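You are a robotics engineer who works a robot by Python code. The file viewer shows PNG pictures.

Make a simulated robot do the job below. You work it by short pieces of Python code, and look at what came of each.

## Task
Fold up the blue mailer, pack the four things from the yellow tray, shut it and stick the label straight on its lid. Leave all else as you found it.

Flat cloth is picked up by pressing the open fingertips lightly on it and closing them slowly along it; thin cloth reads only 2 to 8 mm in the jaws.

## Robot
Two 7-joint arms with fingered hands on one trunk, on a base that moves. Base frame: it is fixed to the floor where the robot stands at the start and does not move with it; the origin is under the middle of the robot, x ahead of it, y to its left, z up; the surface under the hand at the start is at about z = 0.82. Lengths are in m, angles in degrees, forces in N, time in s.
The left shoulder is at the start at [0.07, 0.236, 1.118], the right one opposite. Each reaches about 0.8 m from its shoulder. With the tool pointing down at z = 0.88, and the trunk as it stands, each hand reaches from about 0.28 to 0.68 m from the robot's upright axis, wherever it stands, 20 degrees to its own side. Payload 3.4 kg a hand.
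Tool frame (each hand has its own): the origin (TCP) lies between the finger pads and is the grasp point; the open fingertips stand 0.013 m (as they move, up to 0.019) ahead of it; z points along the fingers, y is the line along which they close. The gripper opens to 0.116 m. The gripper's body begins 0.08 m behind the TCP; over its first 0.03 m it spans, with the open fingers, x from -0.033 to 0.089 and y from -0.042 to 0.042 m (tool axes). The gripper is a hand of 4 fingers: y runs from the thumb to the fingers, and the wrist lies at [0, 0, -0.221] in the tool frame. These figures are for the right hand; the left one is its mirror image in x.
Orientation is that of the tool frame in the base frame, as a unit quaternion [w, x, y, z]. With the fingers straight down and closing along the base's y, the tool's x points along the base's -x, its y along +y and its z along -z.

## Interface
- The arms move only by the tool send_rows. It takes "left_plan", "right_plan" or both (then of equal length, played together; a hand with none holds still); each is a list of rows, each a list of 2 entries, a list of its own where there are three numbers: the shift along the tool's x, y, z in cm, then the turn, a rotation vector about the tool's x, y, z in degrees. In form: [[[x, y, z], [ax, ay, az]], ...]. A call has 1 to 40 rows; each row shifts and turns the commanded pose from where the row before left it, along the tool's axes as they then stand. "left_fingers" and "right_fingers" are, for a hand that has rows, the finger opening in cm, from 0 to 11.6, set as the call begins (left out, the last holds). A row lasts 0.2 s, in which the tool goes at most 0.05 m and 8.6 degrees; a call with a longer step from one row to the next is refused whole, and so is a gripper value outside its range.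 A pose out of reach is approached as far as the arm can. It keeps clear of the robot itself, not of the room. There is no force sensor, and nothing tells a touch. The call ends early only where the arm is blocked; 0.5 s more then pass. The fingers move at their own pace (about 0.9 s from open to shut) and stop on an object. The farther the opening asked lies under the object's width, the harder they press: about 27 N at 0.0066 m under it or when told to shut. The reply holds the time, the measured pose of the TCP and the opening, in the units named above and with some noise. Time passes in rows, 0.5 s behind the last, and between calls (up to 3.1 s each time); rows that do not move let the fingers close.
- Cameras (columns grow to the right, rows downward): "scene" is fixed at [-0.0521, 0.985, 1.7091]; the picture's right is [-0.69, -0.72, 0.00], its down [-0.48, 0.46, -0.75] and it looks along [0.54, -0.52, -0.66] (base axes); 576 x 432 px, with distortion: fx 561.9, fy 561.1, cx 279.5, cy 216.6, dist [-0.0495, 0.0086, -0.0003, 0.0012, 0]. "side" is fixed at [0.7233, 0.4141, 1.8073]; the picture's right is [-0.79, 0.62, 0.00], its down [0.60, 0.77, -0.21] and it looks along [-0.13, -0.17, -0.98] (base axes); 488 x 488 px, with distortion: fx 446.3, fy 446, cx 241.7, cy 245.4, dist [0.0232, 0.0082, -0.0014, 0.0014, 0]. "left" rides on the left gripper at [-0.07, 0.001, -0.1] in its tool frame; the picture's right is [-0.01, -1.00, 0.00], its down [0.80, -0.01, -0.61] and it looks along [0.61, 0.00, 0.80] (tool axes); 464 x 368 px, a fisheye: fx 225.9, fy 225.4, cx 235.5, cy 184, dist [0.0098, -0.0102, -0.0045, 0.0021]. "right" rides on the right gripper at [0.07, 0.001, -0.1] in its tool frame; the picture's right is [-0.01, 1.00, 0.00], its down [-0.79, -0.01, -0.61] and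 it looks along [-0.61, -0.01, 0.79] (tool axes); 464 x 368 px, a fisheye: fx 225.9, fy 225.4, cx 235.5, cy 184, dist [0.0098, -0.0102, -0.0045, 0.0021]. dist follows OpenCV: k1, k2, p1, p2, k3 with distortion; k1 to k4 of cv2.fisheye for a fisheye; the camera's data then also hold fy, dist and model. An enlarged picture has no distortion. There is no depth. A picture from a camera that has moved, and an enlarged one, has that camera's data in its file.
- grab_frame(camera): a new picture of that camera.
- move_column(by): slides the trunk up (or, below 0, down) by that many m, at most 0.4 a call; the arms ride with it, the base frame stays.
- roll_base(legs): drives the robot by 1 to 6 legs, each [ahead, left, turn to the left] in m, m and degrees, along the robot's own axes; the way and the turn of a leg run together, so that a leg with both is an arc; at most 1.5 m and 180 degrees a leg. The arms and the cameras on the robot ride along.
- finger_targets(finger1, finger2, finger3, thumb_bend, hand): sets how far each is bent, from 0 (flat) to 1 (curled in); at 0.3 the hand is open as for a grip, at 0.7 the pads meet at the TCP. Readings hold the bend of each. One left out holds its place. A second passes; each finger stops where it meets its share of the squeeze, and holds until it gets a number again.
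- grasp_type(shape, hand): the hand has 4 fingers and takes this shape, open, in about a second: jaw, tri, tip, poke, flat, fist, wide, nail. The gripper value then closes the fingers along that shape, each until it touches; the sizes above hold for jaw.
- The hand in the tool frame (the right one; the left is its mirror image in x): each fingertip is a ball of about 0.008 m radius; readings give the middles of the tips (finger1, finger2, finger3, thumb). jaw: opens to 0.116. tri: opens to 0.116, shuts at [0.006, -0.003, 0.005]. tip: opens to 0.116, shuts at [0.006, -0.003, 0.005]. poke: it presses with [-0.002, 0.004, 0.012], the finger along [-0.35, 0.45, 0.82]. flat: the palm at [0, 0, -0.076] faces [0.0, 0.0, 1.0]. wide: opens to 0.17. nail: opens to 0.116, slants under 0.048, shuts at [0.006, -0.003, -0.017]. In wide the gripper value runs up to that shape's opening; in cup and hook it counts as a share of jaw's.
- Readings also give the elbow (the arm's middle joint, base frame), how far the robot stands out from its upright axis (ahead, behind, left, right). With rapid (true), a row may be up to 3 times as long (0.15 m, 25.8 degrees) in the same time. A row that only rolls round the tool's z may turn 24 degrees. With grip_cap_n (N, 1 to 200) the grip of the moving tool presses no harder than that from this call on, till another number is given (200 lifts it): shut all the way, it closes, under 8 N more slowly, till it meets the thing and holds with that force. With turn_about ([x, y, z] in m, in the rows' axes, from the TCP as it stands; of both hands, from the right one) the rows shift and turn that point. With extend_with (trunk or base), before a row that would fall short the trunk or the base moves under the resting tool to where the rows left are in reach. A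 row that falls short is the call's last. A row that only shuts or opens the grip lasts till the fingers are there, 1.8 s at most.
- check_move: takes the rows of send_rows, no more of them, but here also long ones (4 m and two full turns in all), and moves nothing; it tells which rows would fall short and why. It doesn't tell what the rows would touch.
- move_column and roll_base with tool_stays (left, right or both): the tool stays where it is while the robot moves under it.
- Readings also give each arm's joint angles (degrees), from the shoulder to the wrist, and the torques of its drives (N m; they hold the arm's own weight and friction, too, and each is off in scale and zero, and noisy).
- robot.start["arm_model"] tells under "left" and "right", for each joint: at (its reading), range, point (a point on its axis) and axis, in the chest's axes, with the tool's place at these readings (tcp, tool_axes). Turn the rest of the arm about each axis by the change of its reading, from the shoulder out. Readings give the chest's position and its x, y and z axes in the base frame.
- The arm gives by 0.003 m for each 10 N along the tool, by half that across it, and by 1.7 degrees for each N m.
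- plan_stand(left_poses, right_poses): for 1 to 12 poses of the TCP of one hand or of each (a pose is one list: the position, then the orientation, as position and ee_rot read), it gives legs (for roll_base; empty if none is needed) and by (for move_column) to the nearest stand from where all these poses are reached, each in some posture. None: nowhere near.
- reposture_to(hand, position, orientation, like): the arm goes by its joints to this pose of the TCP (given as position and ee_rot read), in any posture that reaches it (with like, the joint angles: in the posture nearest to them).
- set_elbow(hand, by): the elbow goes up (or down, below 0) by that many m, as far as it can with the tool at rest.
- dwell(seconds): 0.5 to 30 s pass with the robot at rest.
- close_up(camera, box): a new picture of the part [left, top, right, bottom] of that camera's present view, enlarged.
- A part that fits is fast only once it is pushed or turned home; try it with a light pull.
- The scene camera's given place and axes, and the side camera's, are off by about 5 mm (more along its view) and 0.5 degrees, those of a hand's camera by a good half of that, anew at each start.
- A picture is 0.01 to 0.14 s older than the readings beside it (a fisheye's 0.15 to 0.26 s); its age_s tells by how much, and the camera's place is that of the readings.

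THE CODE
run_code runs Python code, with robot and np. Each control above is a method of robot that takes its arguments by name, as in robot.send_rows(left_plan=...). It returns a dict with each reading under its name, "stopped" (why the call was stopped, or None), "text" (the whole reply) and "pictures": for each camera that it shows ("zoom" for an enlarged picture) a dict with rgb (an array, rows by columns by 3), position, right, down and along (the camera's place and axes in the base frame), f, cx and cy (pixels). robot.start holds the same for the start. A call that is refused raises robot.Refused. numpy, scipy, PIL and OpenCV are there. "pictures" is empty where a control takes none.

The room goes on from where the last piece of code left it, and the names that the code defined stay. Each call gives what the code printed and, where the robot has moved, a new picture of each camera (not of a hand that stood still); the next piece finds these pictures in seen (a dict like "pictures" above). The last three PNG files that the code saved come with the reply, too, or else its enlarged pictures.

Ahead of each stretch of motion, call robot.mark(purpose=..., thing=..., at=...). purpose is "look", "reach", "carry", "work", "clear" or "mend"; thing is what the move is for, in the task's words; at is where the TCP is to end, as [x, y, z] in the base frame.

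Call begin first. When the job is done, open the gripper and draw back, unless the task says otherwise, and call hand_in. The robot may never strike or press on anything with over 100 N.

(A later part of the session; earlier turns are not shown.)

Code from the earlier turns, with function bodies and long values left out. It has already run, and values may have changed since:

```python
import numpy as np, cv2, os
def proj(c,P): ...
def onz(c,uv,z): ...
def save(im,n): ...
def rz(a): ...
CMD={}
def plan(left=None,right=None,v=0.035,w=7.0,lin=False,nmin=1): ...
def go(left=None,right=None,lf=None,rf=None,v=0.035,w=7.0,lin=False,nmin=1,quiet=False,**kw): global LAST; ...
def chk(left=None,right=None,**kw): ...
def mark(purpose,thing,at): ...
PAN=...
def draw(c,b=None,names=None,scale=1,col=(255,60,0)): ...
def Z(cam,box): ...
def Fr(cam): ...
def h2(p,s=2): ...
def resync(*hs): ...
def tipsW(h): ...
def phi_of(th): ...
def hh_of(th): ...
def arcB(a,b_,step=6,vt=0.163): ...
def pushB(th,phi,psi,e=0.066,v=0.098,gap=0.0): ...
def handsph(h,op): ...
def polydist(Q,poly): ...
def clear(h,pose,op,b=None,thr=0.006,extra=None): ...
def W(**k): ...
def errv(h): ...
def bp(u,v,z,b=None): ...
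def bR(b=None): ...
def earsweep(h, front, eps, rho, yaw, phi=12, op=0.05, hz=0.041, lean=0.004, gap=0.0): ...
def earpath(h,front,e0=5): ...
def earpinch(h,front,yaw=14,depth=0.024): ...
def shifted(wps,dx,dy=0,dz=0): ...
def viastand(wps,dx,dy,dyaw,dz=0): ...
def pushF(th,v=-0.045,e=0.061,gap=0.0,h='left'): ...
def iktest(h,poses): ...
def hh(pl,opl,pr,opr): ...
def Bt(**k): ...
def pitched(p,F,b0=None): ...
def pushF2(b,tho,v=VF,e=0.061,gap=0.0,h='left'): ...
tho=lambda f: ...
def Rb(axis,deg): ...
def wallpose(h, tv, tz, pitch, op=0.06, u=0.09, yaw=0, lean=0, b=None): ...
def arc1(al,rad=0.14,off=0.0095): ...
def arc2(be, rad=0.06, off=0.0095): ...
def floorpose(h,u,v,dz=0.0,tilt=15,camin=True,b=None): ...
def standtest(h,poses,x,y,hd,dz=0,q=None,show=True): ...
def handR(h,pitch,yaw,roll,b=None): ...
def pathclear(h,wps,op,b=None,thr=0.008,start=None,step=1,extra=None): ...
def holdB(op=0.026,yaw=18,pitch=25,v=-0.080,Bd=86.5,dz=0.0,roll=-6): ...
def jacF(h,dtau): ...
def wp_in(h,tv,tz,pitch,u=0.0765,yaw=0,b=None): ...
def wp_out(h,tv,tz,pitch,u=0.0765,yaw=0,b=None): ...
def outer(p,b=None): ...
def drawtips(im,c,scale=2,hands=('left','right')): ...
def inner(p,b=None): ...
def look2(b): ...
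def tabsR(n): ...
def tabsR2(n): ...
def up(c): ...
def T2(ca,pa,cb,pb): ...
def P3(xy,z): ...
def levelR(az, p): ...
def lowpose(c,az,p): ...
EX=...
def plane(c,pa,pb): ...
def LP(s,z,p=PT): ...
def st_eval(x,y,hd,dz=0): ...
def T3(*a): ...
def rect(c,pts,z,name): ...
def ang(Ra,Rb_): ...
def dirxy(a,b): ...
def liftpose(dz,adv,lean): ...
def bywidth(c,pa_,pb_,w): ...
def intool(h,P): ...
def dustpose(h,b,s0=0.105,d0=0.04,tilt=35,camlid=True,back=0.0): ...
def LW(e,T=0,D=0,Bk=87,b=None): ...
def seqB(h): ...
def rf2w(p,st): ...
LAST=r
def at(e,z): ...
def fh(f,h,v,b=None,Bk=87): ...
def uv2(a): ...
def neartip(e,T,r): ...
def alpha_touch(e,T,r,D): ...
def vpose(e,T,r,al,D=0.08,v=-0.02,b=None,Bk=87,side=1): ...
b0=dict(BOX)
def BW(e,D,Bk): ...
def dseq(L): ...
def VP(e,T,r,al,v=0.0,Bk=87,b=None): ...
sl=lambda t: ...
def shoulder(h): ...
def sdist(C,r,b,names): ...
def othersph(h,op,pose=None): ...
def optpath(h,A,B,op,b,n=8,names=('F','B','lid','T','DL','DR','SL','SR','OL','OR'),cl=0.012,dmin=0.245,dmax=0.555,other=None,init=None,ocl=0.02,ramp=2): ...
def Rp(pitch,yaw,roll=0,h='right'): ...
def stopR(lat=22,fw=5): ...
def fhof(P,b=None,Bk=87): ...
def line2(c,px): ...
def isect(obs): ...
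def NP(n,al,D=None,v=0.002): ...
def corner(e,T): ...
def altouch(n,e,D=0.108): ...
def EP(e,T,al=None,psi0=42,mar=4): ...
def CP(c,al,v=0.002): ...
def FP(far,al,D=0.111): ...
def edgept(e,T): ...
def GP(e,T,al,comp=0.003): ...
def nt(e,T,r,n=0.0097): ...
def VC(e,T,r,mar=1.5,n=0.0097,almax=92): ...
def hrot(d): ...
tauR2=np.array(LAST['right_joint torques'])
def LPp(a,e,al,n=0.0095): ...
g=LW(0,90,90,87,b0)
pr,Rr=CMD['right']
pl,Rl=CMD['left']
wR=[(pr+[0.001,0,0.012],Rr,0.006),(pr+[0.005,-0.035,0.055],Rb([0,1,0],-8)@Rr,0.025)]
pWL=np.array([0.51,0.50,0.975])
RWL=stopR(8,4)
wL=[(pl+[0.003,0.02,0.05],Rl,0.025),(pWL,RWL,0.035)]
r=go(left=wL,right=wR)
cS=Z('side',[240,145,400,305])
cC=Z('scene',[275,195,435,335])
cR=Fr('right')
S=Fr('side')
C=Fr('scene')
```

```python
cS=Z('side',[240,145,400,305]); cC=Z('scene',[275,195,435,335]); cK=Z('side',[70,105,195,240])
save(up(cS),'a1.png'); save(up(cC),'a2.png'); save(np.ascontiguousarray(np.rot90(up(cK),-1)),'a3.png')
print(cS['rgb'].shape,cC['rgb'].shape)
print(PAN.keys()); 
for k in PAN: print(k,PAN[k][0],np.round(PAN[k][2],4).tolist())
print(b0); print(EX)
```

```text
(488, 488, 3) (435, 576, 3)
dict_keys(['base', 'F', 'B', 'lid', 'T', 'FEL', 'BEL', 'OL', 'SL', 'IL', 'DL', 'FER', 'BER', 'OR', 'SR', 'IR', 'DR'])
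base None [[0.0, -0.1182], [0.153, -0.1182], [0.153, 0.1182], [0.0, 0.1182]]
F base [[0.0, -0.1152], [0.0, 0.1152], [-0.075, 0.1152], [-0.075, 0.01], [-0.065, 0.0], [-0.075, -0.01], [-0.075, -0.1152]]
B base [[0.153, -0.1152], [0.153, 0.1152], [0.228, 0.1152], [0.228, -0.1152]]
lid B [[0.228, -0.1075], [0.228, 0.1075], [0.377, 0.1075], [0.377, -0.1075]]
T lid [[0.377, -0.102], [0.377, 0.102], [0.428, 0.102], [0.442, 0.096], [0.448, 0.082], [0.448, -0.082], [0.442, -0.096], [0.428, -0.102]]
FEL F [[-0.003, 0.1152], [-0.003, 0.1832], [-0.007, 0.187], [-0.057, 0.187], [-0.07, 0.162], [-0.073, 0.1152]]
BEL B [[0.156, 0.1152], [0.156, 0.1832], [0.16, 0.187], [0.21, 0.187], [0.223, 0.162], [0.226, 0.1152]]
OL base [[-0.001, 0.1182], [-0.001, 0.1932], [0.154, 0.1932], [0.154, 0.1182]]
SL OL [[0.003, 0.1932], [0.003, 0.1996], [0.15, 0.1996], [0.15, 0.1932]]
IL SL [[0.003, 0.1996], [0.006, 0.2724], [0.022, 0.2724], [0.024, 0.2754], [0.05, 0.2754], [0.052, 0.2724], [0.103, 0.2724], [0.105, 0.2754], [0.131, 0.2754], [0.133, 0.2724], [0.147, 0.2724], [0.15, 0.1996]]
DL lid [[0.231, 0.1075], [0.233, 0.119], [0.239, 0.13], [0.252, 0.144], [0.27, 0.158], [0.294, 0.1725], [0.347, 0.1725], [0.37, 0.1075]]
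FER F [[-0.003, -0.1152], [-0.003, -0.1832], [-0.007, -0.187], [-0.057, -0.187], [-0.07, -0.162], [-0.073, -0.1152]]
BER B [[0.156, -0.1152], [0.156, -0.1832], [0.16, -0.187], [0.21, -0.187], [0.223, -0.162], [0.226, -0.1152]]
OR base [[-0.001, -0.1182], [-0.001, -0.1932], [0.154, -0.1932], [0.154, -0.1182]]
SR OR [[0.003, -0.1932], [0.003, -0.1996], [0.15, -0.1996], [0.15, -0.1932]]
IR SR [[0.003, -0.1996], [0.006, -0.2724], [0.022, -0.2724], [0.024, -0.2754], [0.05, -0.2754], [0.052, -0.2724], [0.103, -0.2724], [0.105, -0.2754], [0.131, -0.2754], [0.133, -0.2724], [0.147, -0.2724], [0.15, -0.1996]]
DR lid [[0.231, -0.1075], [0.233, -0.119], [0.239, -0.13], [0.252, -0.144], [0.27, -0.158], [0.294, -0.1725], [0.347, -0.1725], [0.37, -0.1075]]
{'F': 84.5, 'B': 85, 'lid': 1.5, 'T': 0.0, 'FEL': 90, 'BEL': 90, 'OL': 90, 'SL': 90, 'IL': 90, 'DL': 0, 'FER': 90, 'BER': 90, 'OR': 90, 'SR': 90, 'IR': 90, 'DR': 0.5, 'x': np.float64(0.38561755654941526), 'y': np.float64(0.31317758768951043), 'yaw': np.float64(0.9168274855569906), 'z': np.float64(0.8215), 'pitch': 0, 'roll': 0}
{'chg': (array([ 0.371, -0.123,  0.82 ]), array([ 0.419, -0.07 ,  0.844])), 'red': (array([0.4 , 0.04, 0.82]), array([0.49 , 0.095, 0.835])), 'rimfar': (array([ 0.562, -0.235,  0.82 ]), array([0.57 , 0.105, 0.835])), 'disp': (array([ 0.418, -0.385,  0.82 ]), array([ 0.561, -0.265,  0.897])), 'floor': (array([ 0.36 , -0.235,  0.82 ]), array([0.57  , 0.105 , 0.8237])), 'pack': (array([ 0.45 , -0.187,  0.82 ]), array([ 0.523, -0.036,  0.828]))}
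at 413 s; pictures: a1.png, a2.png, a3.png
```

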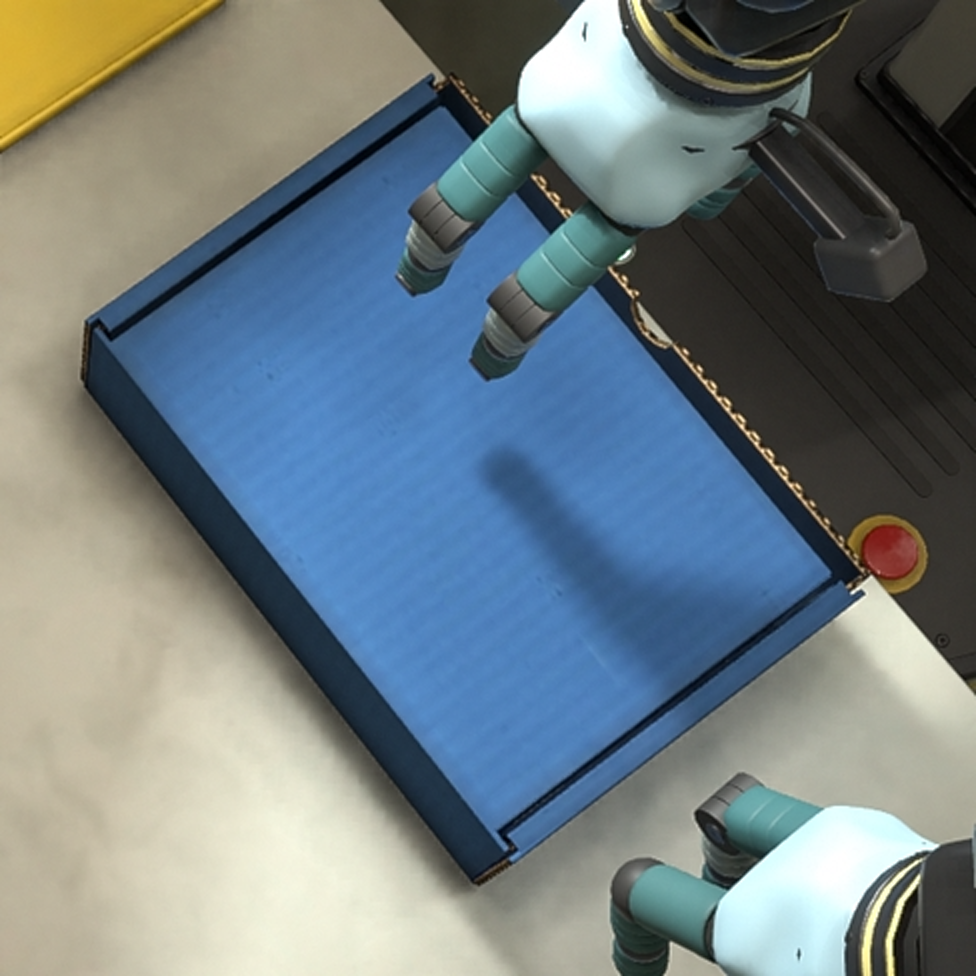

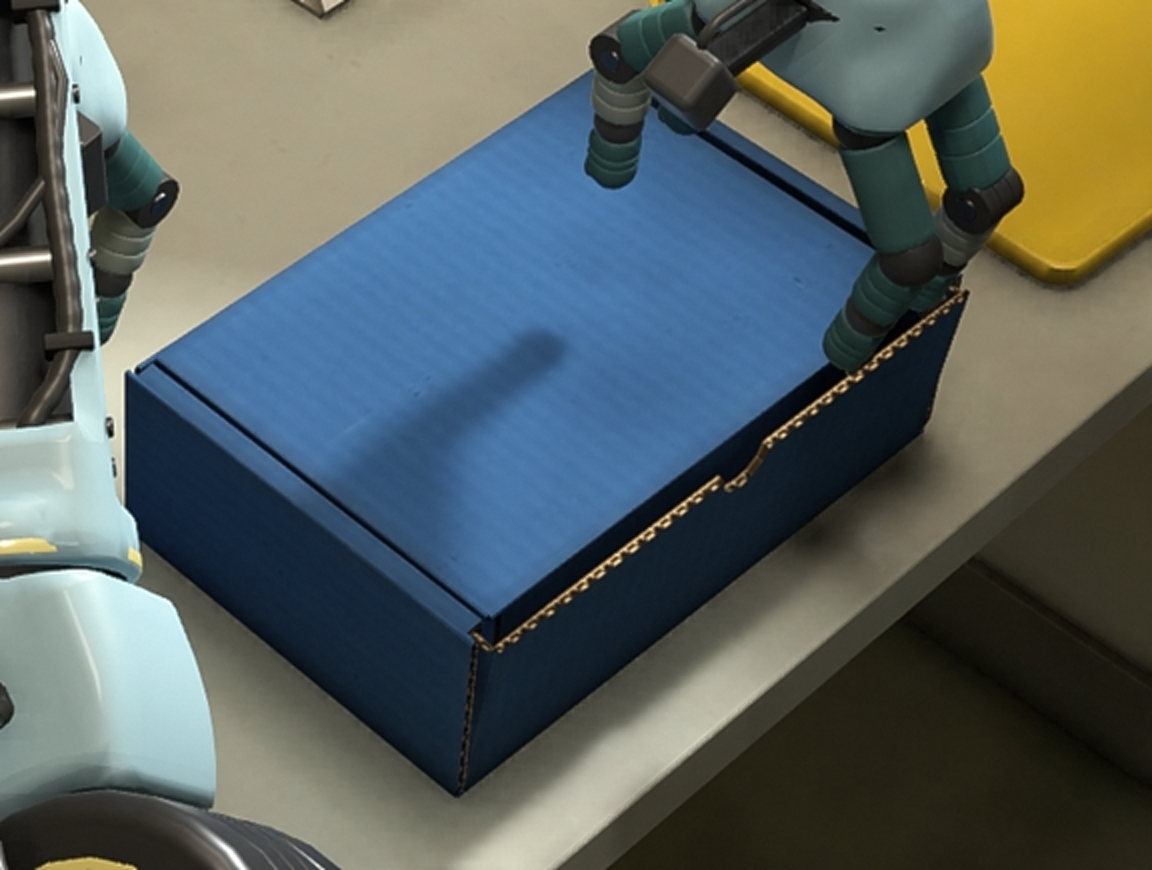

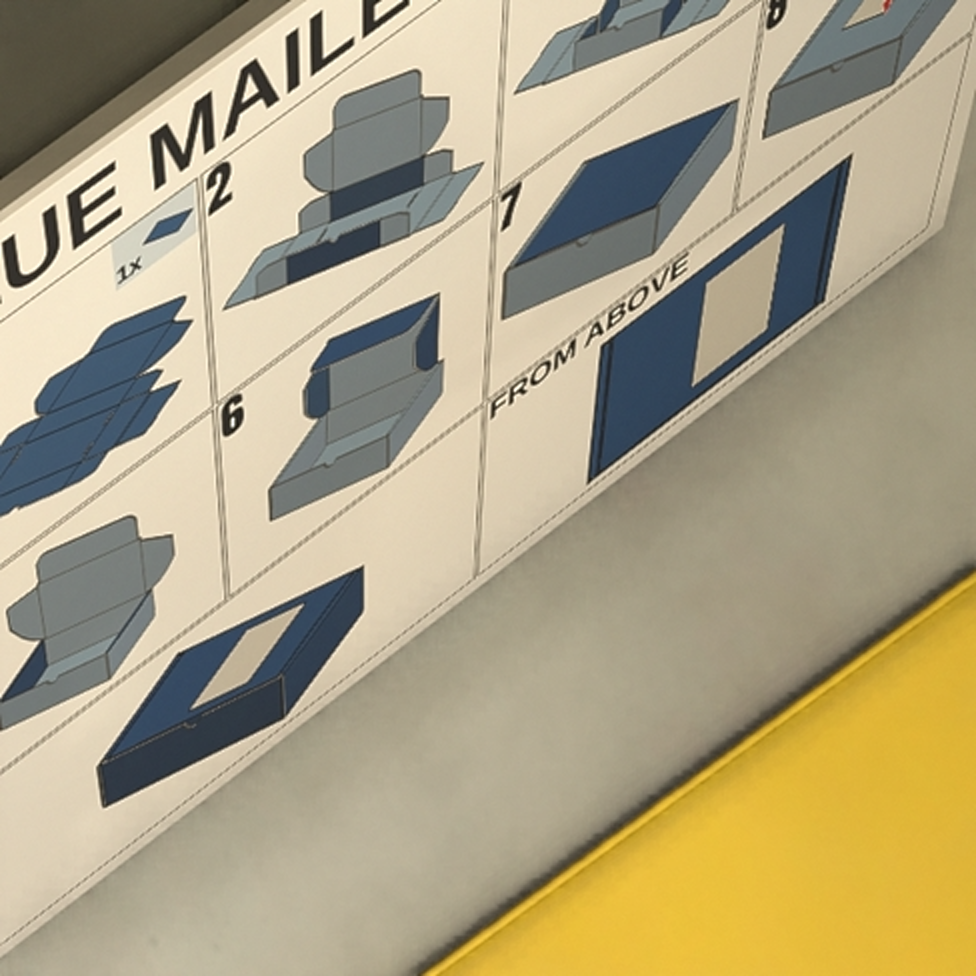

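```python
print('BL',T3((cS,(501,835)),(cC,(156,362))))
print('FL',T3((cS,(831,577)),(cC,(494,617))))
print('wall top BL outer',T3((cS,(512,862)),(cC,(126,373))))
print('wall top FL outer',T3((cS,(864,594)),(cC,(471,640))))
LID=rect(cS,[(111,337),(443,107),(831,577),(501,835)],0.898,'lid')
rect(cS,[(85,322),(433,75),(864,594),(512,862)],0.898,'outer')
print(onz(cC,h2((458,797)),0.8205),onz(cC,h2((923,432)),0.8205),onz(cS,h2((476,884)),0.8205),onz(cS,h2((82,382)),0.8205))
cD=Z('side',[80,0,170,90]); cE=Z('scene',[440,95,560,185])
save(up(cD),'a1.png'); save(up(cE),'a2.png')
```

```text
BL (array([0.5184, 0.4205, 0.8961]), array([0.0004, 0.0004]))
FL (array([0.3704, 0.4215, 0.8952]), array([0.0011, 0.0011]))
wall top BL outer (array([0.5216, 0.4302, 0.8956]), array([0.0002, 0.0002]))
wall top FL outer (array([0.3672, 0.4339, 0.8977]), array([0.0001, 0.0001]))
lid centre [0.4428 0.3134 0.898 ] edges [0.147  0.2143 0.1469 0.2183] dirs [177.8  88.5  -0.6 -91.5]
[[0.5135, 0.2026], [0.3666, 0.2081], [0.3722, 0.4224], [0.5191, 0.4208]]
outer centre [0.442  0.3132 0.898 ] edges [0.1557 0.2373 0.1548 0.2374] dirs [178.6  88.6  -1.4 -91.2]
[[0.5172, 0.1926], [0.3615, 0.1965], [0.3673, 0.4338], [0.522, 0.43]]
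[0.367  0.4325 0.8205] [0.3619 0.1966 0.8205] [0.5203 0.4291 0.8205] [0.5152 0.1915 0.8205]
at 413 s; pictures: a1.png, a2.png
```

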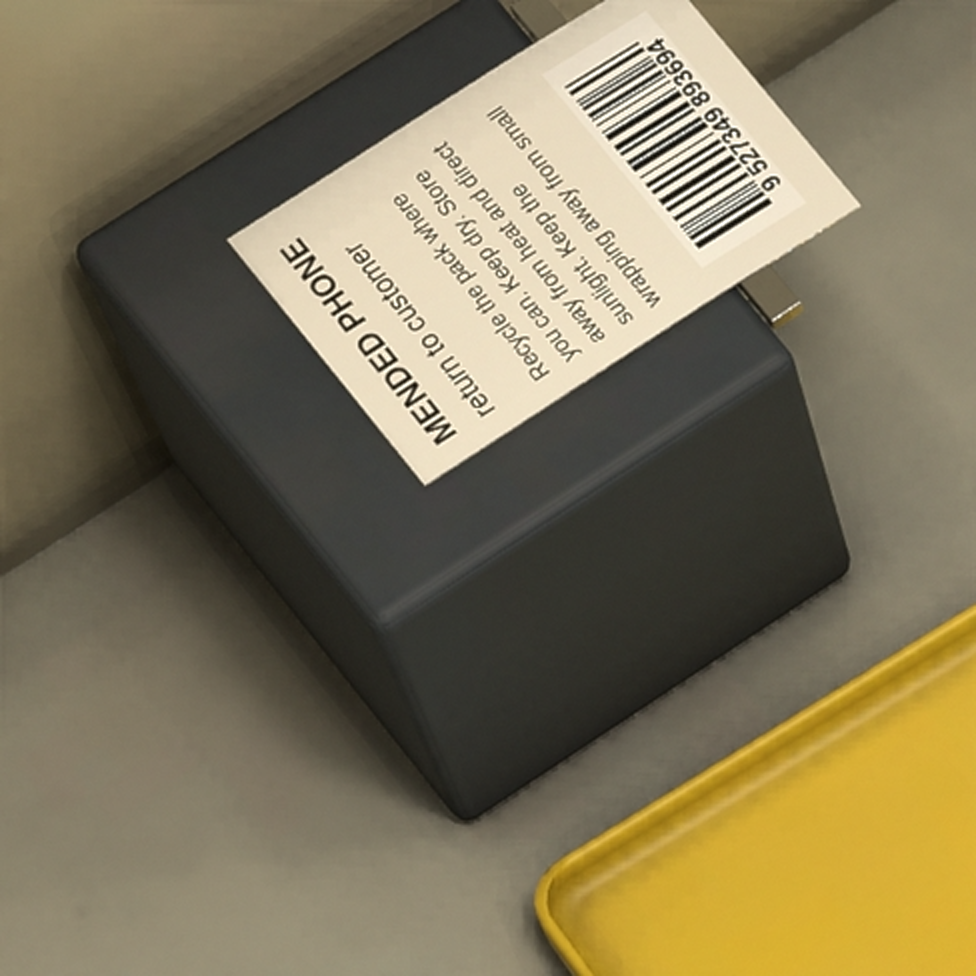

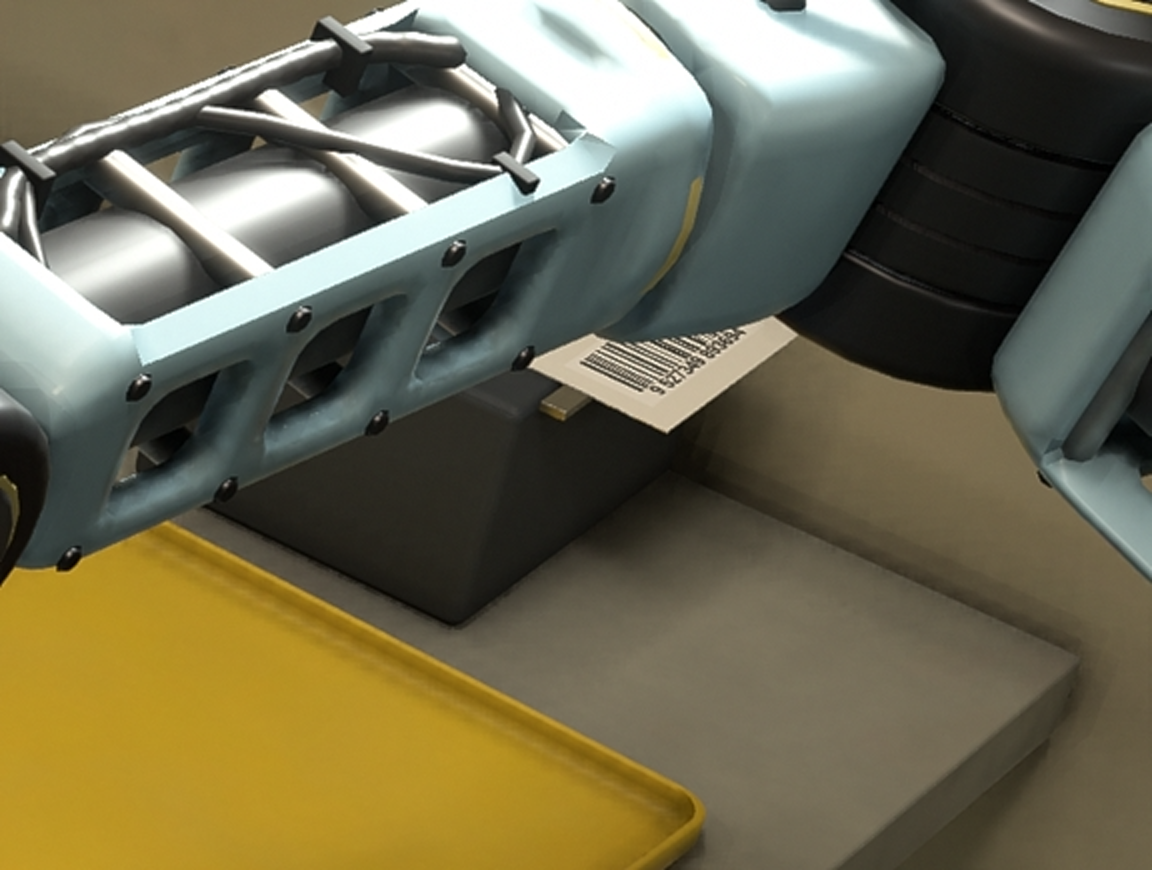

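```python
bold=dict(b0)
b0=dict(b0); b0.update(x=0.3652,y=0.3149,yaw=-1.3); BOX=LW(0,90,90,88.5,b0); BOX['F']=86
save(draw(cS,BOX,['lid','F','SL','SR'],2),'a1.png')
print('label near-left corner',T3((cD,(861,207)),(cE,(668,432))),'lip',T3((cD,(803,303)),(cE,(567,412))))
print(onz(cD,h2((228,240)),0.896),onz(cD,h2((425,486)),0.896),onz(cD,h2((861,207)),0.896),onz(cE,h2((797,336)),0.896))
def RS(pitch,yaw,roll=0):
    z=rz(yaw)@np.array([np.cos(np.radians(pitch)),0,-np.sin(np.radians(pitch))]); x=rz(yaw)@np.array([0,1.0,0])
    return np.stack([x,np.cross(z,x),z],1)@Rb([0,0,1],roll)
print({k:v for k,v in LAST.items() if k not in('pictures','text')})
P0=CMD['right']
pk=(np.array([0.426,-0.320,0.897]),RS(10,-4)); pre=(np.array([0.385,-0.315,0.90]),RS(10,-4)); mid=(np.array([0.39,-0.05,0.96]),RS(35,-4)); pl=(np.array([0.392,0.295,0.925]),RS(22,-5))
for st in [(-0.052,0.315,0.5),(-0.10,0.315,0.5),(-0.10,0.2,0.5),(-0.12,0.25,0.5),(-0.15,0.3,0.5),(-0.1,0.4,0.5)]:
    print(st); standtest('right',[mid,pre,pk,(np.array([0.39,0.0,0.95]),RS(15,-4)),pl],*st)
print(robot.start['arm_model']['right'])
```

```text
label near-left corner (array([ 0.4192, -0.2876,  0.8954]), array([0.0002, 0.0002])) lip (array([ 0.4431, -0.2755,  0.8959]), array([0.0002, 0.0002]))
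[ 0.5321 -0.3644  0.896 ] [ 0.5329 -0.2884  0.896 ] [ 0.4196 -0.2869  0.896 ] [ 0.4186 -0.3573  0.896 ]
{'stopped': None, 'time_s': 413.2, 'left_position': [0.5116, 0.4994, 0.9763], 'left_ee_rot': [0.037, -0.011, 0.997, -0.068], 'left_opening': 0.0265, 'left_shape': 'jaw', 'left_bend': [0.61, 0.61, 0.61, 0.6], 'left_fingertips': [[-0.0189, 0.0215, 0.0044], [0.0188, 0.0216, 0.0054], [0.019, -0.0212, 0.0054], [-0.0193, -0.0224, 0.0054]], 'left_joint angles': [71.0, 29.7, -45.6, 80.3, 68.5, -111.1, 129.9], 'left_joint torques': [14.27, 0.25, 4.32, 2.9, 0.07, 0.09, -0.01], 'left_elbow': [0.2589, 0.6727, 1.0582], 'right_position': [0.3877, 0.2814, 0.9623], 'right_ee_rot': [0.05, 0.699, 0.711, 0.051], 'right_opening': 0.0793, 'right_shape': 'wide', 'right_bend': [0.42, 0.43, 0.43, 0.43], 'right_fingertips': [[0.0189, 0.048, 0.0051], [-0.0189, 0.0482, 0.0048], [-0.0188, -0.0478, 0.0034], [0.0191, -0.0481, 0.0035]], 'right_joint angles': [102.1, 26.2, -91.4, 106.2, 93.3, -89.2, 79.3], 'right_joint torques': [12.32, 0.81, 6.69, -1.55, 0.03, -0.08, 0.06], 'right_elbow': [0.2743, -0.0128, 1.1767], "left joints allow a turn about the tool's z of": [300.0, -40.0], "right joints allow a turn about the tool's z of": [90.0, -250.0], 'trunk travel left (down, up)': [-0.626, 0.314], 'robot x, y, heading': [-0.0521, 0.3153, 0.4], 'stands out': [0.649, 0.263, 0.432, 0.386], 'chest position': [-0.0478, 0.3154, 1.1205], 'chest axes': [[1.0, 0.0044, -0.0034], [-0.0044, 1.0, -0.0002], [0.0034, 0.0003, 1.0]]}
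(-0.052, 0.315, 0.5)
[ 0.39 -0.05  0.96] [ 53. 114. -66. 144.  38. -37.  70.] 8.3 elbow [-0.04 -0.18  1.18] wrist [ 0.22 -0.05  1.09]
[ 0.385 -0.315  0.9  ] [  78.  111. -116.   92.   61.   31.   26.] 0.0 elbow [-0.05 -0.19  1.12] wrist [ 0.17 -0.3   0.94]
[ 0.426 -0.32   0.897] [ 36. 101. -83.  85.  78.  38.  21.] 0.0 elbow [ 0.01 -0.2   1.14] wrist [ 0.21 -0.3   0.94]
[0.39 0.   0.95] [-25. 120. -23. 144. 144.  69. -39.] 25.3 elbow [ 0.1  -0.16  1.22] wrist [ 0.19 -0.    0.98]
[0.392 0.295 0.925] [-66. 147.  32. 144. 164.  80. -41.] 56.1 elbow [ 0.25 -0.06  1.19] wrist [0.2  0.16 0.98]
(-0.1, 0.315, 0.5)
[ 0.39 -0.05  0.96] [ 74. 101. -82. 138.  38. -47.  64.] 0.0 elbow [-0.05 -0.2   1.13] wrist [ 0.21 -0.04  1.09]
[ 0.385 -0.315  0.9  ] [ 49. 101. -92.  86.  75.  34.  21.] 0.0 elbow [-0.04 -0.2   1.13] wrist [ 0.17 -0.3   0.94]
[ 0.426 -0.32   0.897] [ 16.  95. -57.  78.  75.  32.  24.] 0.0 elbow [-0.01 -0.2   1.12] wrist [ 0.21 -0.3   0.94]
[0.39 0.   0.95] [  3.  97. -34. 143. 162.  56. -72.] 0.0 elbow [-0.   -0.2   1.14] wrist [0.18 0.01 1.01]
[0.392 0.295 0.925] [   2.   -7.  -46.  121.  129.   75. -141.] 0.0 elbow [0.   0.13 0.85] wrist [0.19 0.31 1.01]
(-0.1, 0.2, 0.5)
[ 0.39 -0.05  0.96] [ 64.  78. -71. 143.  29. -73.  77.] 0.0 elbow [ 0.05 -0.3   1.09] wrist [ 0.21 -0.04  1.09]
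[ 0.385 -0.315  0.9  ] [ 49. 105. -92. 112. -72. -34. 162.] 0.0 elbow [-0.06 -0.31  1.14] wrist [ 0.17 -0.3   0.94]
[ 0.426 -0.32   0.897] [ 44.  98. -83. 104. -69. -31. 160.] 0.0 elbow [-0.03 -0.31  1.13] wrist [ 0.21 -0.3   0.94]
[0.39 0.   0.95] [ 28.  62. -57. 143. -18. -78.  81.] 0.0 elbow [ 0.06 -0.27  0.99] wrist [0.18 0.01 1.01]
[0.392 0.295 0.925] [ 31. -10. -67.  97. -40. -94.  63.] 0.0 elbow [0.12 0.04 0.9 ] wrist [0.19 0.31 1.01]
(-0.12, 0.25, 0.5)
[ 0.39 -0.05  0.96] [ 45.  86. -52. 138.  33. -61.  70.] 0.0 elbow [-0.   -0.26  1.1 ] wrist [ 0.21 -0.04  1.09]
[ 0.385 -0.315  0.9  ] [  99.  106. -129.  100.  -90.  -20.  172.] 1.3 elbow [-0.09 -0.26  1.09] wrist [ 0.17 -0.29  0.94]
[ 0.426 -0.32   0.897] [ 118.   98. -147.   92.  -87.  -19.  172.] 1.5 elbow [-0.05 -0.26  1.09] wrist [ 0.21 -0.3   0.94]
[0.39 0.   0.95] [  92.   75. -119.  141.  -11.  -70.  103.] 0.0 elbow [ 0.05 -0.24  1.11] wrist [0.18 0.01 1.01]
[0.392 0.295 0.925] [ 39.   3. -70. 105. -28. -97.  68.] 0.0 elbow [0.13 0.03 0.91] wrist [0.19 0.31 1.01]
(-0.15, 0.3, 0.5)
[ 0.39 -0.05  0.96] [ 38.  89. -44. 128.  39. -51.  63.] 0.0 elbow [-0.04 -0.21  1.11] wrist [ 0.21 -0.04  1.09]
[ 0.385 -0.315  0.9  ] [  65.   94. -101.   82.   75.   27.   18.] 0.0 elbow [-0.07 -0.21  1.11] wrist [ 0.17 -0.3   0.94]
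[ 0.426 -0.32   0.897] [ 29.  85. -59.  72.  65.  23.  26.] 0.0 elbow [-0.04 -0.21  1.08] wrist [ 0.21 -0.3   0.94]
[0.39 0.   0.95] [ 119.   78. -147.  133.  164.   57.  -69.] 2.6 elbow [ 0.   -0.2   1.13] wrist [0.17 0.01 1.  ]
[0.392 0.295 0.925] [  34.    9.  -61.  110.  152.   89. -118.] 0.0 elbow [0.09 0.05 0.9 ] wrist [0.19 0.31 1.01]
(-0.1, 0.4, 0.5)
[ 0.39 -0.05  0.96] [ 77. 109. -86. 127.  54. -33.  44.] 0.0 elbow [-0.08 -0.11  1.13] wrist [ 0.21 -0.04  1.09]
[ 0.385 -0.315  0.9  ] [ 11.  91. -56.  58.  56.  43.  47.] 0.0 elbow [-0.   -0.11  1.1 ] wrist [ 0.17 -0.3   0.94]
[ 0.426 -0.32   0.897] [ 18.  80. -43.  46.  27.  38.  62.] 0.0 elbow [ 0.02 -0.1   1.06] wrist [ 0.21 -0.3   0.94]
[0.39 0.   0.95] [  6. 115. -44. 135. 146.  45. -42.] 0.0 elbow [-0.01 -0.09  1.22] wrist [0.18 0.01 1.01]
[0.392 0.295 0.925] [   4.   14.  -40.  133.  145.   79. -137.] 0.0 elbow [0.02 0.12 0.85] wrist [0.19 0.31 1.01]
{'at': [86.87, 10.57, -64.08, 106.05, 94.09, -115.2, 5.63], 'range': [[-66.0, 170.0], [-23.0, 147.0], [-147.0, 147.0], [2.0, 144.0], [-164.0, 164.0], [-115.0, 115.0], [-172.0, 172.0]], 'point': [[0.0675, -0.171, 0.0], [0.0675, -0.2379, -0.0001], [0.1481, -0.2529, -0.0044], [0.3414, -0.2627, -0.002], [0.3611, -0.1734, 0.0414], [0.3423, 0.0123, 0.1295], [0.3425, 0.0124, 0.0745]], 'axis': [[0.0, -1.0, -0.0016], [-0.0525, 0.0016, -0.9986], [0.9817, -0.1834, -0.0519], [-0.0329, -0.4312, 0.9017], [-0.0911, 0.8997, 0.4269], [0.9951, 0.0986, 0.0045], [0.0043, 0.0016, -1.0]], 'slides': [False, False, False, False, False, False, False], 'tcp': [0.3432, 0.0127, -0.0919], 'tool_axes': [[-1.0, -0.0006, -0.0043], [-0.0006, 1.0, 0.0016], [0.0043, 0.0016, -1.0]]}
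at 413 s; pictures: a1.png
```

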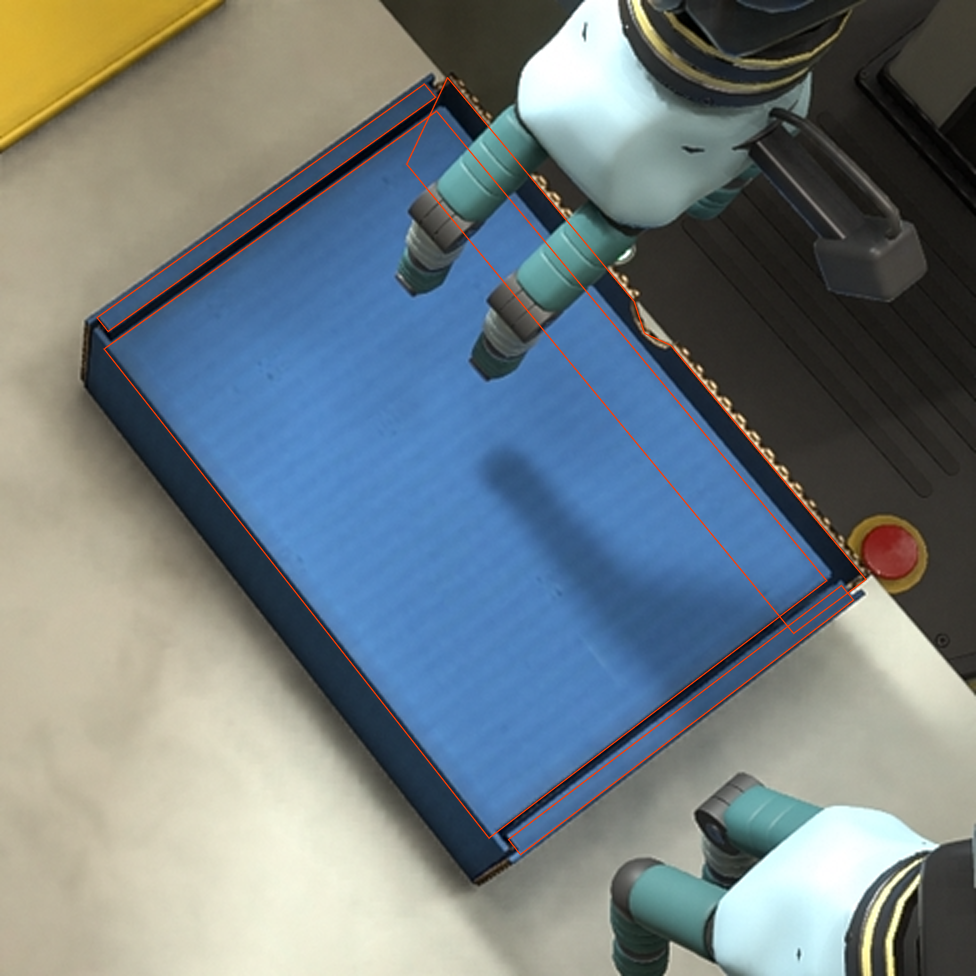

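```python
A=np.array
w1=[(A([0.40,0.05,0.97]),RS(70,-2)),(A([0.40,-0.17,0.95]),RS(38,-4)),(A([0.385,-0.29,0.912]),RS(14,-4)),(A([0.395,-0.318,0.901]),RS(10,-4)),pk]
r=chk(right=w1)
w2=[(A([0.41,-0.31,0.93]),RS(12,-4)),(A([0.47,-0.12,0.96]),RS(18,-4)),(A([0.48,0.08,0.965]),RS(20,-4)),(A([0.42,0.26,0.96]),RS(22,-5)),pl]
r=chk(right=w1+w2)
PS,RW,n=plan(right=w1+w2)
for st in [(-0.052,0.315,0.5),(-0.11,0.315,0.5)]:
    print(st); standtest('right',PS['right'][::2]+[PS['right'][-1]],*st)
```

```text
19 every row is in reach
right fingertips at the last pose, as now bent (base frame): [[0.441, -0.302, 0.942], [0.438, -0.34, 0.942], [0.421, -0.338, 0.848], [0.423, -0.3, 0.848]]
38 every row is in reach
right fingertips at the last pose, as now bent (base frame): [[0.418, 0.312, 0.967], [0.414, 0.274, 0.967], [0.378, 0.277, 0.878], [0.381, 0.315, 0.878]]
(-0.052, 0.315, 0.5)
[0.39  0.245 0.966] [109.  33. -98. 111.  96. -84.  77.] 0.0 elbow [ 0.26 -0.04  1.19] wrist [0.35 0.25 1.18]
[0.395 0.175 0.969] [108.  47. -97. 119.  91. -86.  72.] 0.0 elbow [ 0.22 -0.1   1.18] wrist [0.34 0.18 1.18]
[0.399 0.106 0.97 ] [104.  62. -92. 125.  85. -87.  64.] 0.0 elbow [ 0.17 -0.15  1.15] wrist [0.33 0.11 1.18]
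[0.4   0.036 0.97 ] [ 92.  77. -80. 129.  80. -86.  54.] 0.0 elbow [ 0.11 -0.18  1.13] wrist [0.32 0.04 1.18]
[ 0.4   -0.034  0.966] [ 51.  96. -45. 133.  75. -68.  46.] 0.0 elbow [ 0.03 -0.2   1.14] wrist [ 0.28 -0.03  1.15]
[ 0.4   -0.104  0.959] [ 62. 111. -66. 132.  71. -46.  38.] 0.0 elbow [-0.04 -0.19  1.16] wrist [ 0.25 -0.09  1.12]
[ 0.4   -0.173  0.95 ] [ 60. 119. -76. 126.  66. -23.  34.] 0.0 elbow [-0.07 -0.18  1.18] wrist [ 0.22 -0.16  1.08]
[ 0.391 -0.24   0.931] [ 55. 119. -87. 115.  89.   8.   5.] 0.0 elbow [-0.06 -0.18  1.18] wrist [ 0.19 -0.23  1.02]
[ 0.388 -0.307  0.906] [ 25. 110. -79.  95.  84.  42.  18.] 0.0 elbow [ 0.   -0.19  1.18] wrist [ 0.17 -0.29  0.95]
[ 0.416 -0.316  0.916] [ 23. 107. -73.  91.  82.  39.  21.] 0.0 elbow [ 0.01 -0.19  1.17] wrist [ 0.2  -0.3   0.96]
[ 0.42  -0.276  0.944] [ 37. 113. -77. 103.  86.  28.  13.] 0.0 elbow [-0.02 -0.19  1.19] wrist [ 0.21 -0.26  1.  ]
[ 0.448 -0.204  0.954] [ 32. 113. -67. 115. 120.  23. -20.] 0.0 elbow [-0.01 -0.18  1.19] wrist [ 0.24 -0.19  1.01]
[ 0.469 -0.127  0.96 ] [  9. 115. -42. 125. 150.  32. -42.] 0.0 elbow [ 0.03 -0.18  1.22] wrist [ 0.26 -0.11  1.03]
[ 0.475 -0.058  0.962] [-13. 122. -19. 133. 163.  45. -44.] 0.0 elbow [ 0.08 -0.16  1.25] wrist [ 0.27 -0.04  1.03]
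[0.479 0.013 0.964] [-29. 147.  -8. 136. 164.  57. -21.] 5.5 elbow [ 0.16 -0.07  1.3 ] wrist [0.27 0.01 1.03]
[0.48  0.082 0.965] [-66. 112.  37. 137. 164.  67. -64.] 13.6 elbow [ 0.14 -0.17  1.15] wrist [0.26 0.07 1.  ]
[0.467 0.153 0.964] [-66. 126.  35. 139. 164.  75. -55.] 22.0 elbow [ 0.19 -0.13  1.17] wrist [0.24 0.11 0.99]
[0.44  0.221 0.962] [-66. 138.  34. 141. 164.  81. -48.] 33.2 elbow [ 0.23 -0.09  1.18] wrist [0.22 0.14 0.99]
[0.41  0.275 0.952] [-66. 147.  33. 143. 164.  84. -42.] 44.4 elbow [ 0.25 -0.06  1.19] wrist [0.2  0.16 0.98]
[0.392 0.295 0.925] [-66. 147.  32. 144. 164.  80. -41.] 56.1 elbow [ 0.25 -0.06  1.19] wrist [0.2  0.16 0.98]
(-0.11, 0.315, 0.5)
[0.39  0.245 0.966] [106.  28. -98.  96.  95. -85.  68.] 0.0 elbow [ 0.21 -0.02  1.18] wrist [0.35 0.25 1.18]
[0.395 0.175 0.969] [105.  42. -96. 105.  90. -85.  64.] 0.0 elbow [ 0.18 -0.08  1.17] wrist [0.34 0.18 1.18]
[0.399 0.106 0.97 ] [102.  55. -93. 111.  85. -85.  58.] 0.0 elbow [ 0.14 -0.13  1.15] wrist [0.33 0.11 1.18]
[0.4   0.036 0.97 ] [ 95.  68. -85. 115.  79. -83.  50.] 0.0 elbow [ 0.09 -0.16  1.13] wrist [0.32 0.04 1.18]
[ 0.4   -0.034  0.966] [ 71.  83. -63. 120.  71. -74.  42.] 0.0 elbow [ 0.03 -0.19  1.11] wrist [ 0.28 -0.03  1.15]
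[ 0.4   -0.104  0.959] [ 46.  99. -48. 121.  69. -49.  38.] 0.0 elbow [-0.04 -0.2   1.15] wrist [ 0.25 -0.09  1.12]
[ 0.4   -0.173  0.95 ] [ 52. 107. -65. 116.  65. -26.  36.] 0.0 elbow [-0.07 -0.19  1.16] wrist [ 0.22 -0.16  1.08]
[ 0.391 -0.24   0.931] [ 66. 108. -90. 107.  20.  -3.  72.] 0.0 elbow [-0.09 -0.19  1.14] wrist [ 0.19 -0.23  1.02]
[ 0.388 -0.307  0.906] [ 101.  107. -127.   95.  -90.  -13.  172.] 8.3 elbow [-0.09 -0.19  1.09] wrist [ 0.18 -0.26  0.96]
[ 0.416 -0.316  0.916] [ 114.  104. -136.   90.  -90.  -10.  172.] 8.8 elbow [-0.07 -0.19  1.08] wrist [ 0.2  -0.27  0.96]
[ 0.42  -0.276  0.944] [ 108.  106. -125.   97.  -90.   -2.  172.] 2.8 elbow [-0.08 -0.19  1.09] wrist [ 0.21 -0.25  1.  ]
[ 0.448 -0.204  0.954] [ 70.  99. -91. 106. -26. -12. 117.] 0.0 elbow [-0.05 -0.2   1.12] wrist [ 0.24 -0.19  1.01]
[ 0.469 -0.127  0.96 ] [ 38.  94. -56. 114.  -1. -25.  95.] 0.0 elbow [-0.02 -0.2   1.12] wrist [ 0.26 -0.11  1.03]
[ 0.475 -0.058  0.962] [ 25.  84. -39. 121.   7. -39.  81.] 0.0 elbow [ 0.01 -0.19  1.09] wrist [ 0.27 -0.04  1.03]
[0.479 0.013 0.964] [ 28.  69. -38. 124.   7. -54.  70.] 0.0 elbow [ 0.04 -0.17  1.03] wrist [0.27 0.03 1.04]
[0.48  0.082 0.965] [ 34.  55. -44. 125.   3. -67.  66.] 0.0 elbow [ 0.08 -0.13  0.99] wrist [0.27 0.1  1.04]
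[0.467 0.153 0.964] [ 37.  41. -49. 125.  -5. -79.  63.] 0.0 elbow [ 0.11 -0.08  0.95] wrist [0.26 0.17 1.04]
[0.44  0.221 0.962] [ 36.  26. -54. 124. -15. -89.  61.] 0.0 elbow [ 0.13 -0.02  0.92] wrist [0.23 0.24 1.04]
[0.41  0.275 0.952] [ 31.  14. -57. 121. -26. -93.  57.] 0.0 elbow [0.12 0.04 0.89] wrist [0.21 0.29 1.03]
[0.392 0.295 0.925] [ 21.   8. -57. 119. -37. -89.  55.] 0.0 elbow [0.08 0.06 0.87] wrist [0.19 0.31 1.01]
at 413 s; pictures: scene, side
```

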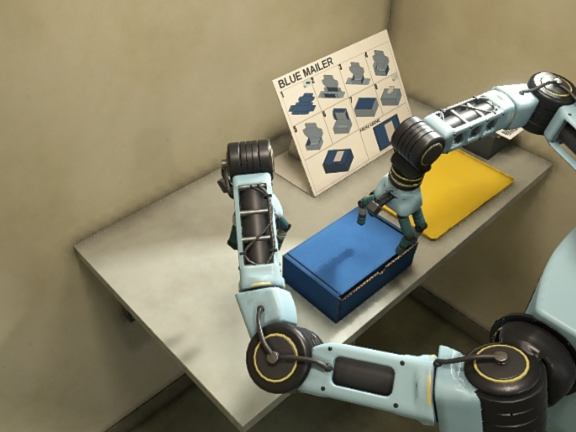

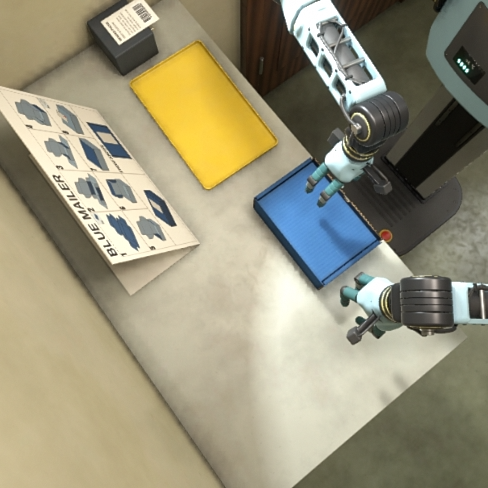

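```python
RPK=RS(10,-4)
w1=[(A([0.40,0.05,0.972]),RS(70,-2)),(A([0.40,-0.17,0.955]),RS(40,-4)),(A([0.385,-0.285,0.915]),RS(17,-4),0.028),(A([0.393,-0.318,0.8995]),RPK,0.015)]
ex=dict(disp=(A([0.443,-0.385,0.82]),A([0.561,-0.265,0.897])),label=(A([0.419,-0.365,0.895]),A([0.533,-0.287,0.897])),wall=(A([-1,-0.6,0]),A([1,-0.385,2])),tray=(A([0.36,-0.24,0.82]),A([0.57,0.1,0.835])))
pathclear('right',w1,0.024,BOX,thr=0.02,extra=ex)
r=chk(right=w1)
if 'every row is in reach' in r['text']:
    mark('reach','label',w1[-1][0]); r=go(right=w1,rf=2.4)
    print(r['right_joint angles'],r['right_elbow'],np.round(tipsW('right'),4))
```

```text
right 19 [ 0.042 -0.632  0.078] ['label/f1tip 19']
20 every row is in reach
right fingertips at the last pose, as now bent (base frame): [[0.408, -0.3, 0.945], [0.405, -0.338, 0.944], [0.388, -0.336, 0.85], [0.39, -0.298, 0.85]]
rows 20
t 418.4 stopped None
  left [0.5105 0.4978 0.9754] err mm [ 0.5 -2.2  0.4] deg [ 0.2  0.  -0. ] open 0.0265 q [71, 30, -46, 80, 69, -111, 130]
  right [ 0.3937 -0.3173  0.8962] err mm [ 0.7  0.7 -3.3] deg [-0.1  0.2 -0.1] open 0.0246 q [145, 138, -134, 90, 122, -30, -72]
[145.4, 137.8, -133.8, 89.7, 121.7, -30.0, -72.0] [-0.0677, -0.1195, 0.9523] [[ 0.4037 -0.2986  0.9156]
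 [ 0.4    -0.3373  0.9147]
 [ 0.3936 -0.3357  0.8751]
 [ 0.3952 -0.299   0.8757]]
at 418 s; pictures: scene, right, side
```

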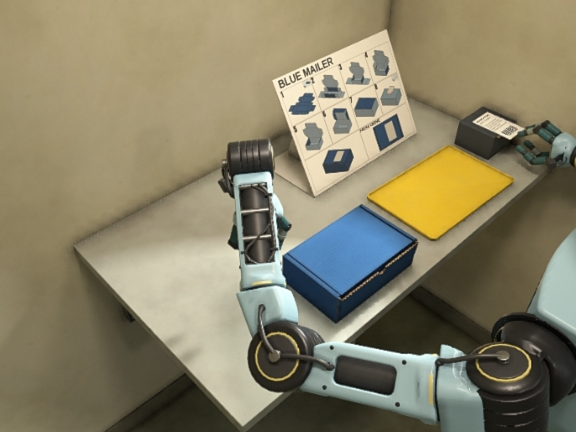

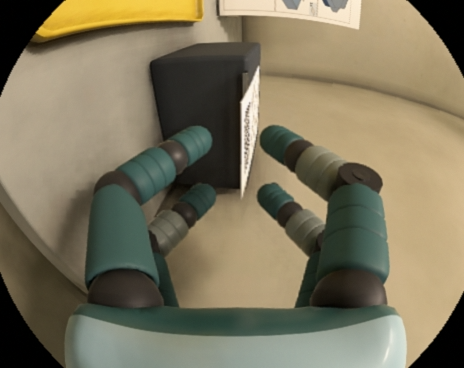

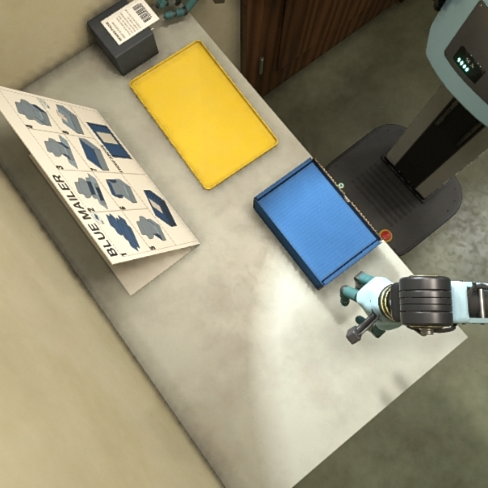

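```python
H=Z('right',[165,35,325,225]); cD=Z('side',[110,0,210,70]); cE=Z('scene',[470,95,570,175])
save(up(H),'a1.png'); save(up(cD),'a2.png'); save(up(cE),'a3.png')
print(H['rgb'].shape,cD['rgb'].shape,cE['rgb'].shape, LAST['chest position'])
T=tipsW('right')
for c in (H,cD,cE): print(np.round((proj(c,T)+.5)*2-.5))
print(np.round((proj(H,A([[0.4192,-0.2876,0.8957],[0.4186,-0.3635,0.8957],[0.5329,-0.2884,0.8957],[0.4431,-0.2755,0.8957]]))+.5)*2-.5))
```

```text
(464, 464, 3) (488, 488, 3) (435, 576, 3) [-0.0485, 0.3139, 1.1213]
[[574. 571.]
 [542. 809.]
 [276. 803.]
 [250. 585.]]
[[494.  67.]
 [413. -49.]
 [469.  64.]
 [550. 167.]]
[[569. 424.]
 [663. 373.]
 [636. 523.]
 [555. 577.]]
[[437. 429.]
 [437. 828.]
 [514. 238.]
 [462. 282.]]
at 418 s; pictures: a1.png, a2.png, a3.png
```

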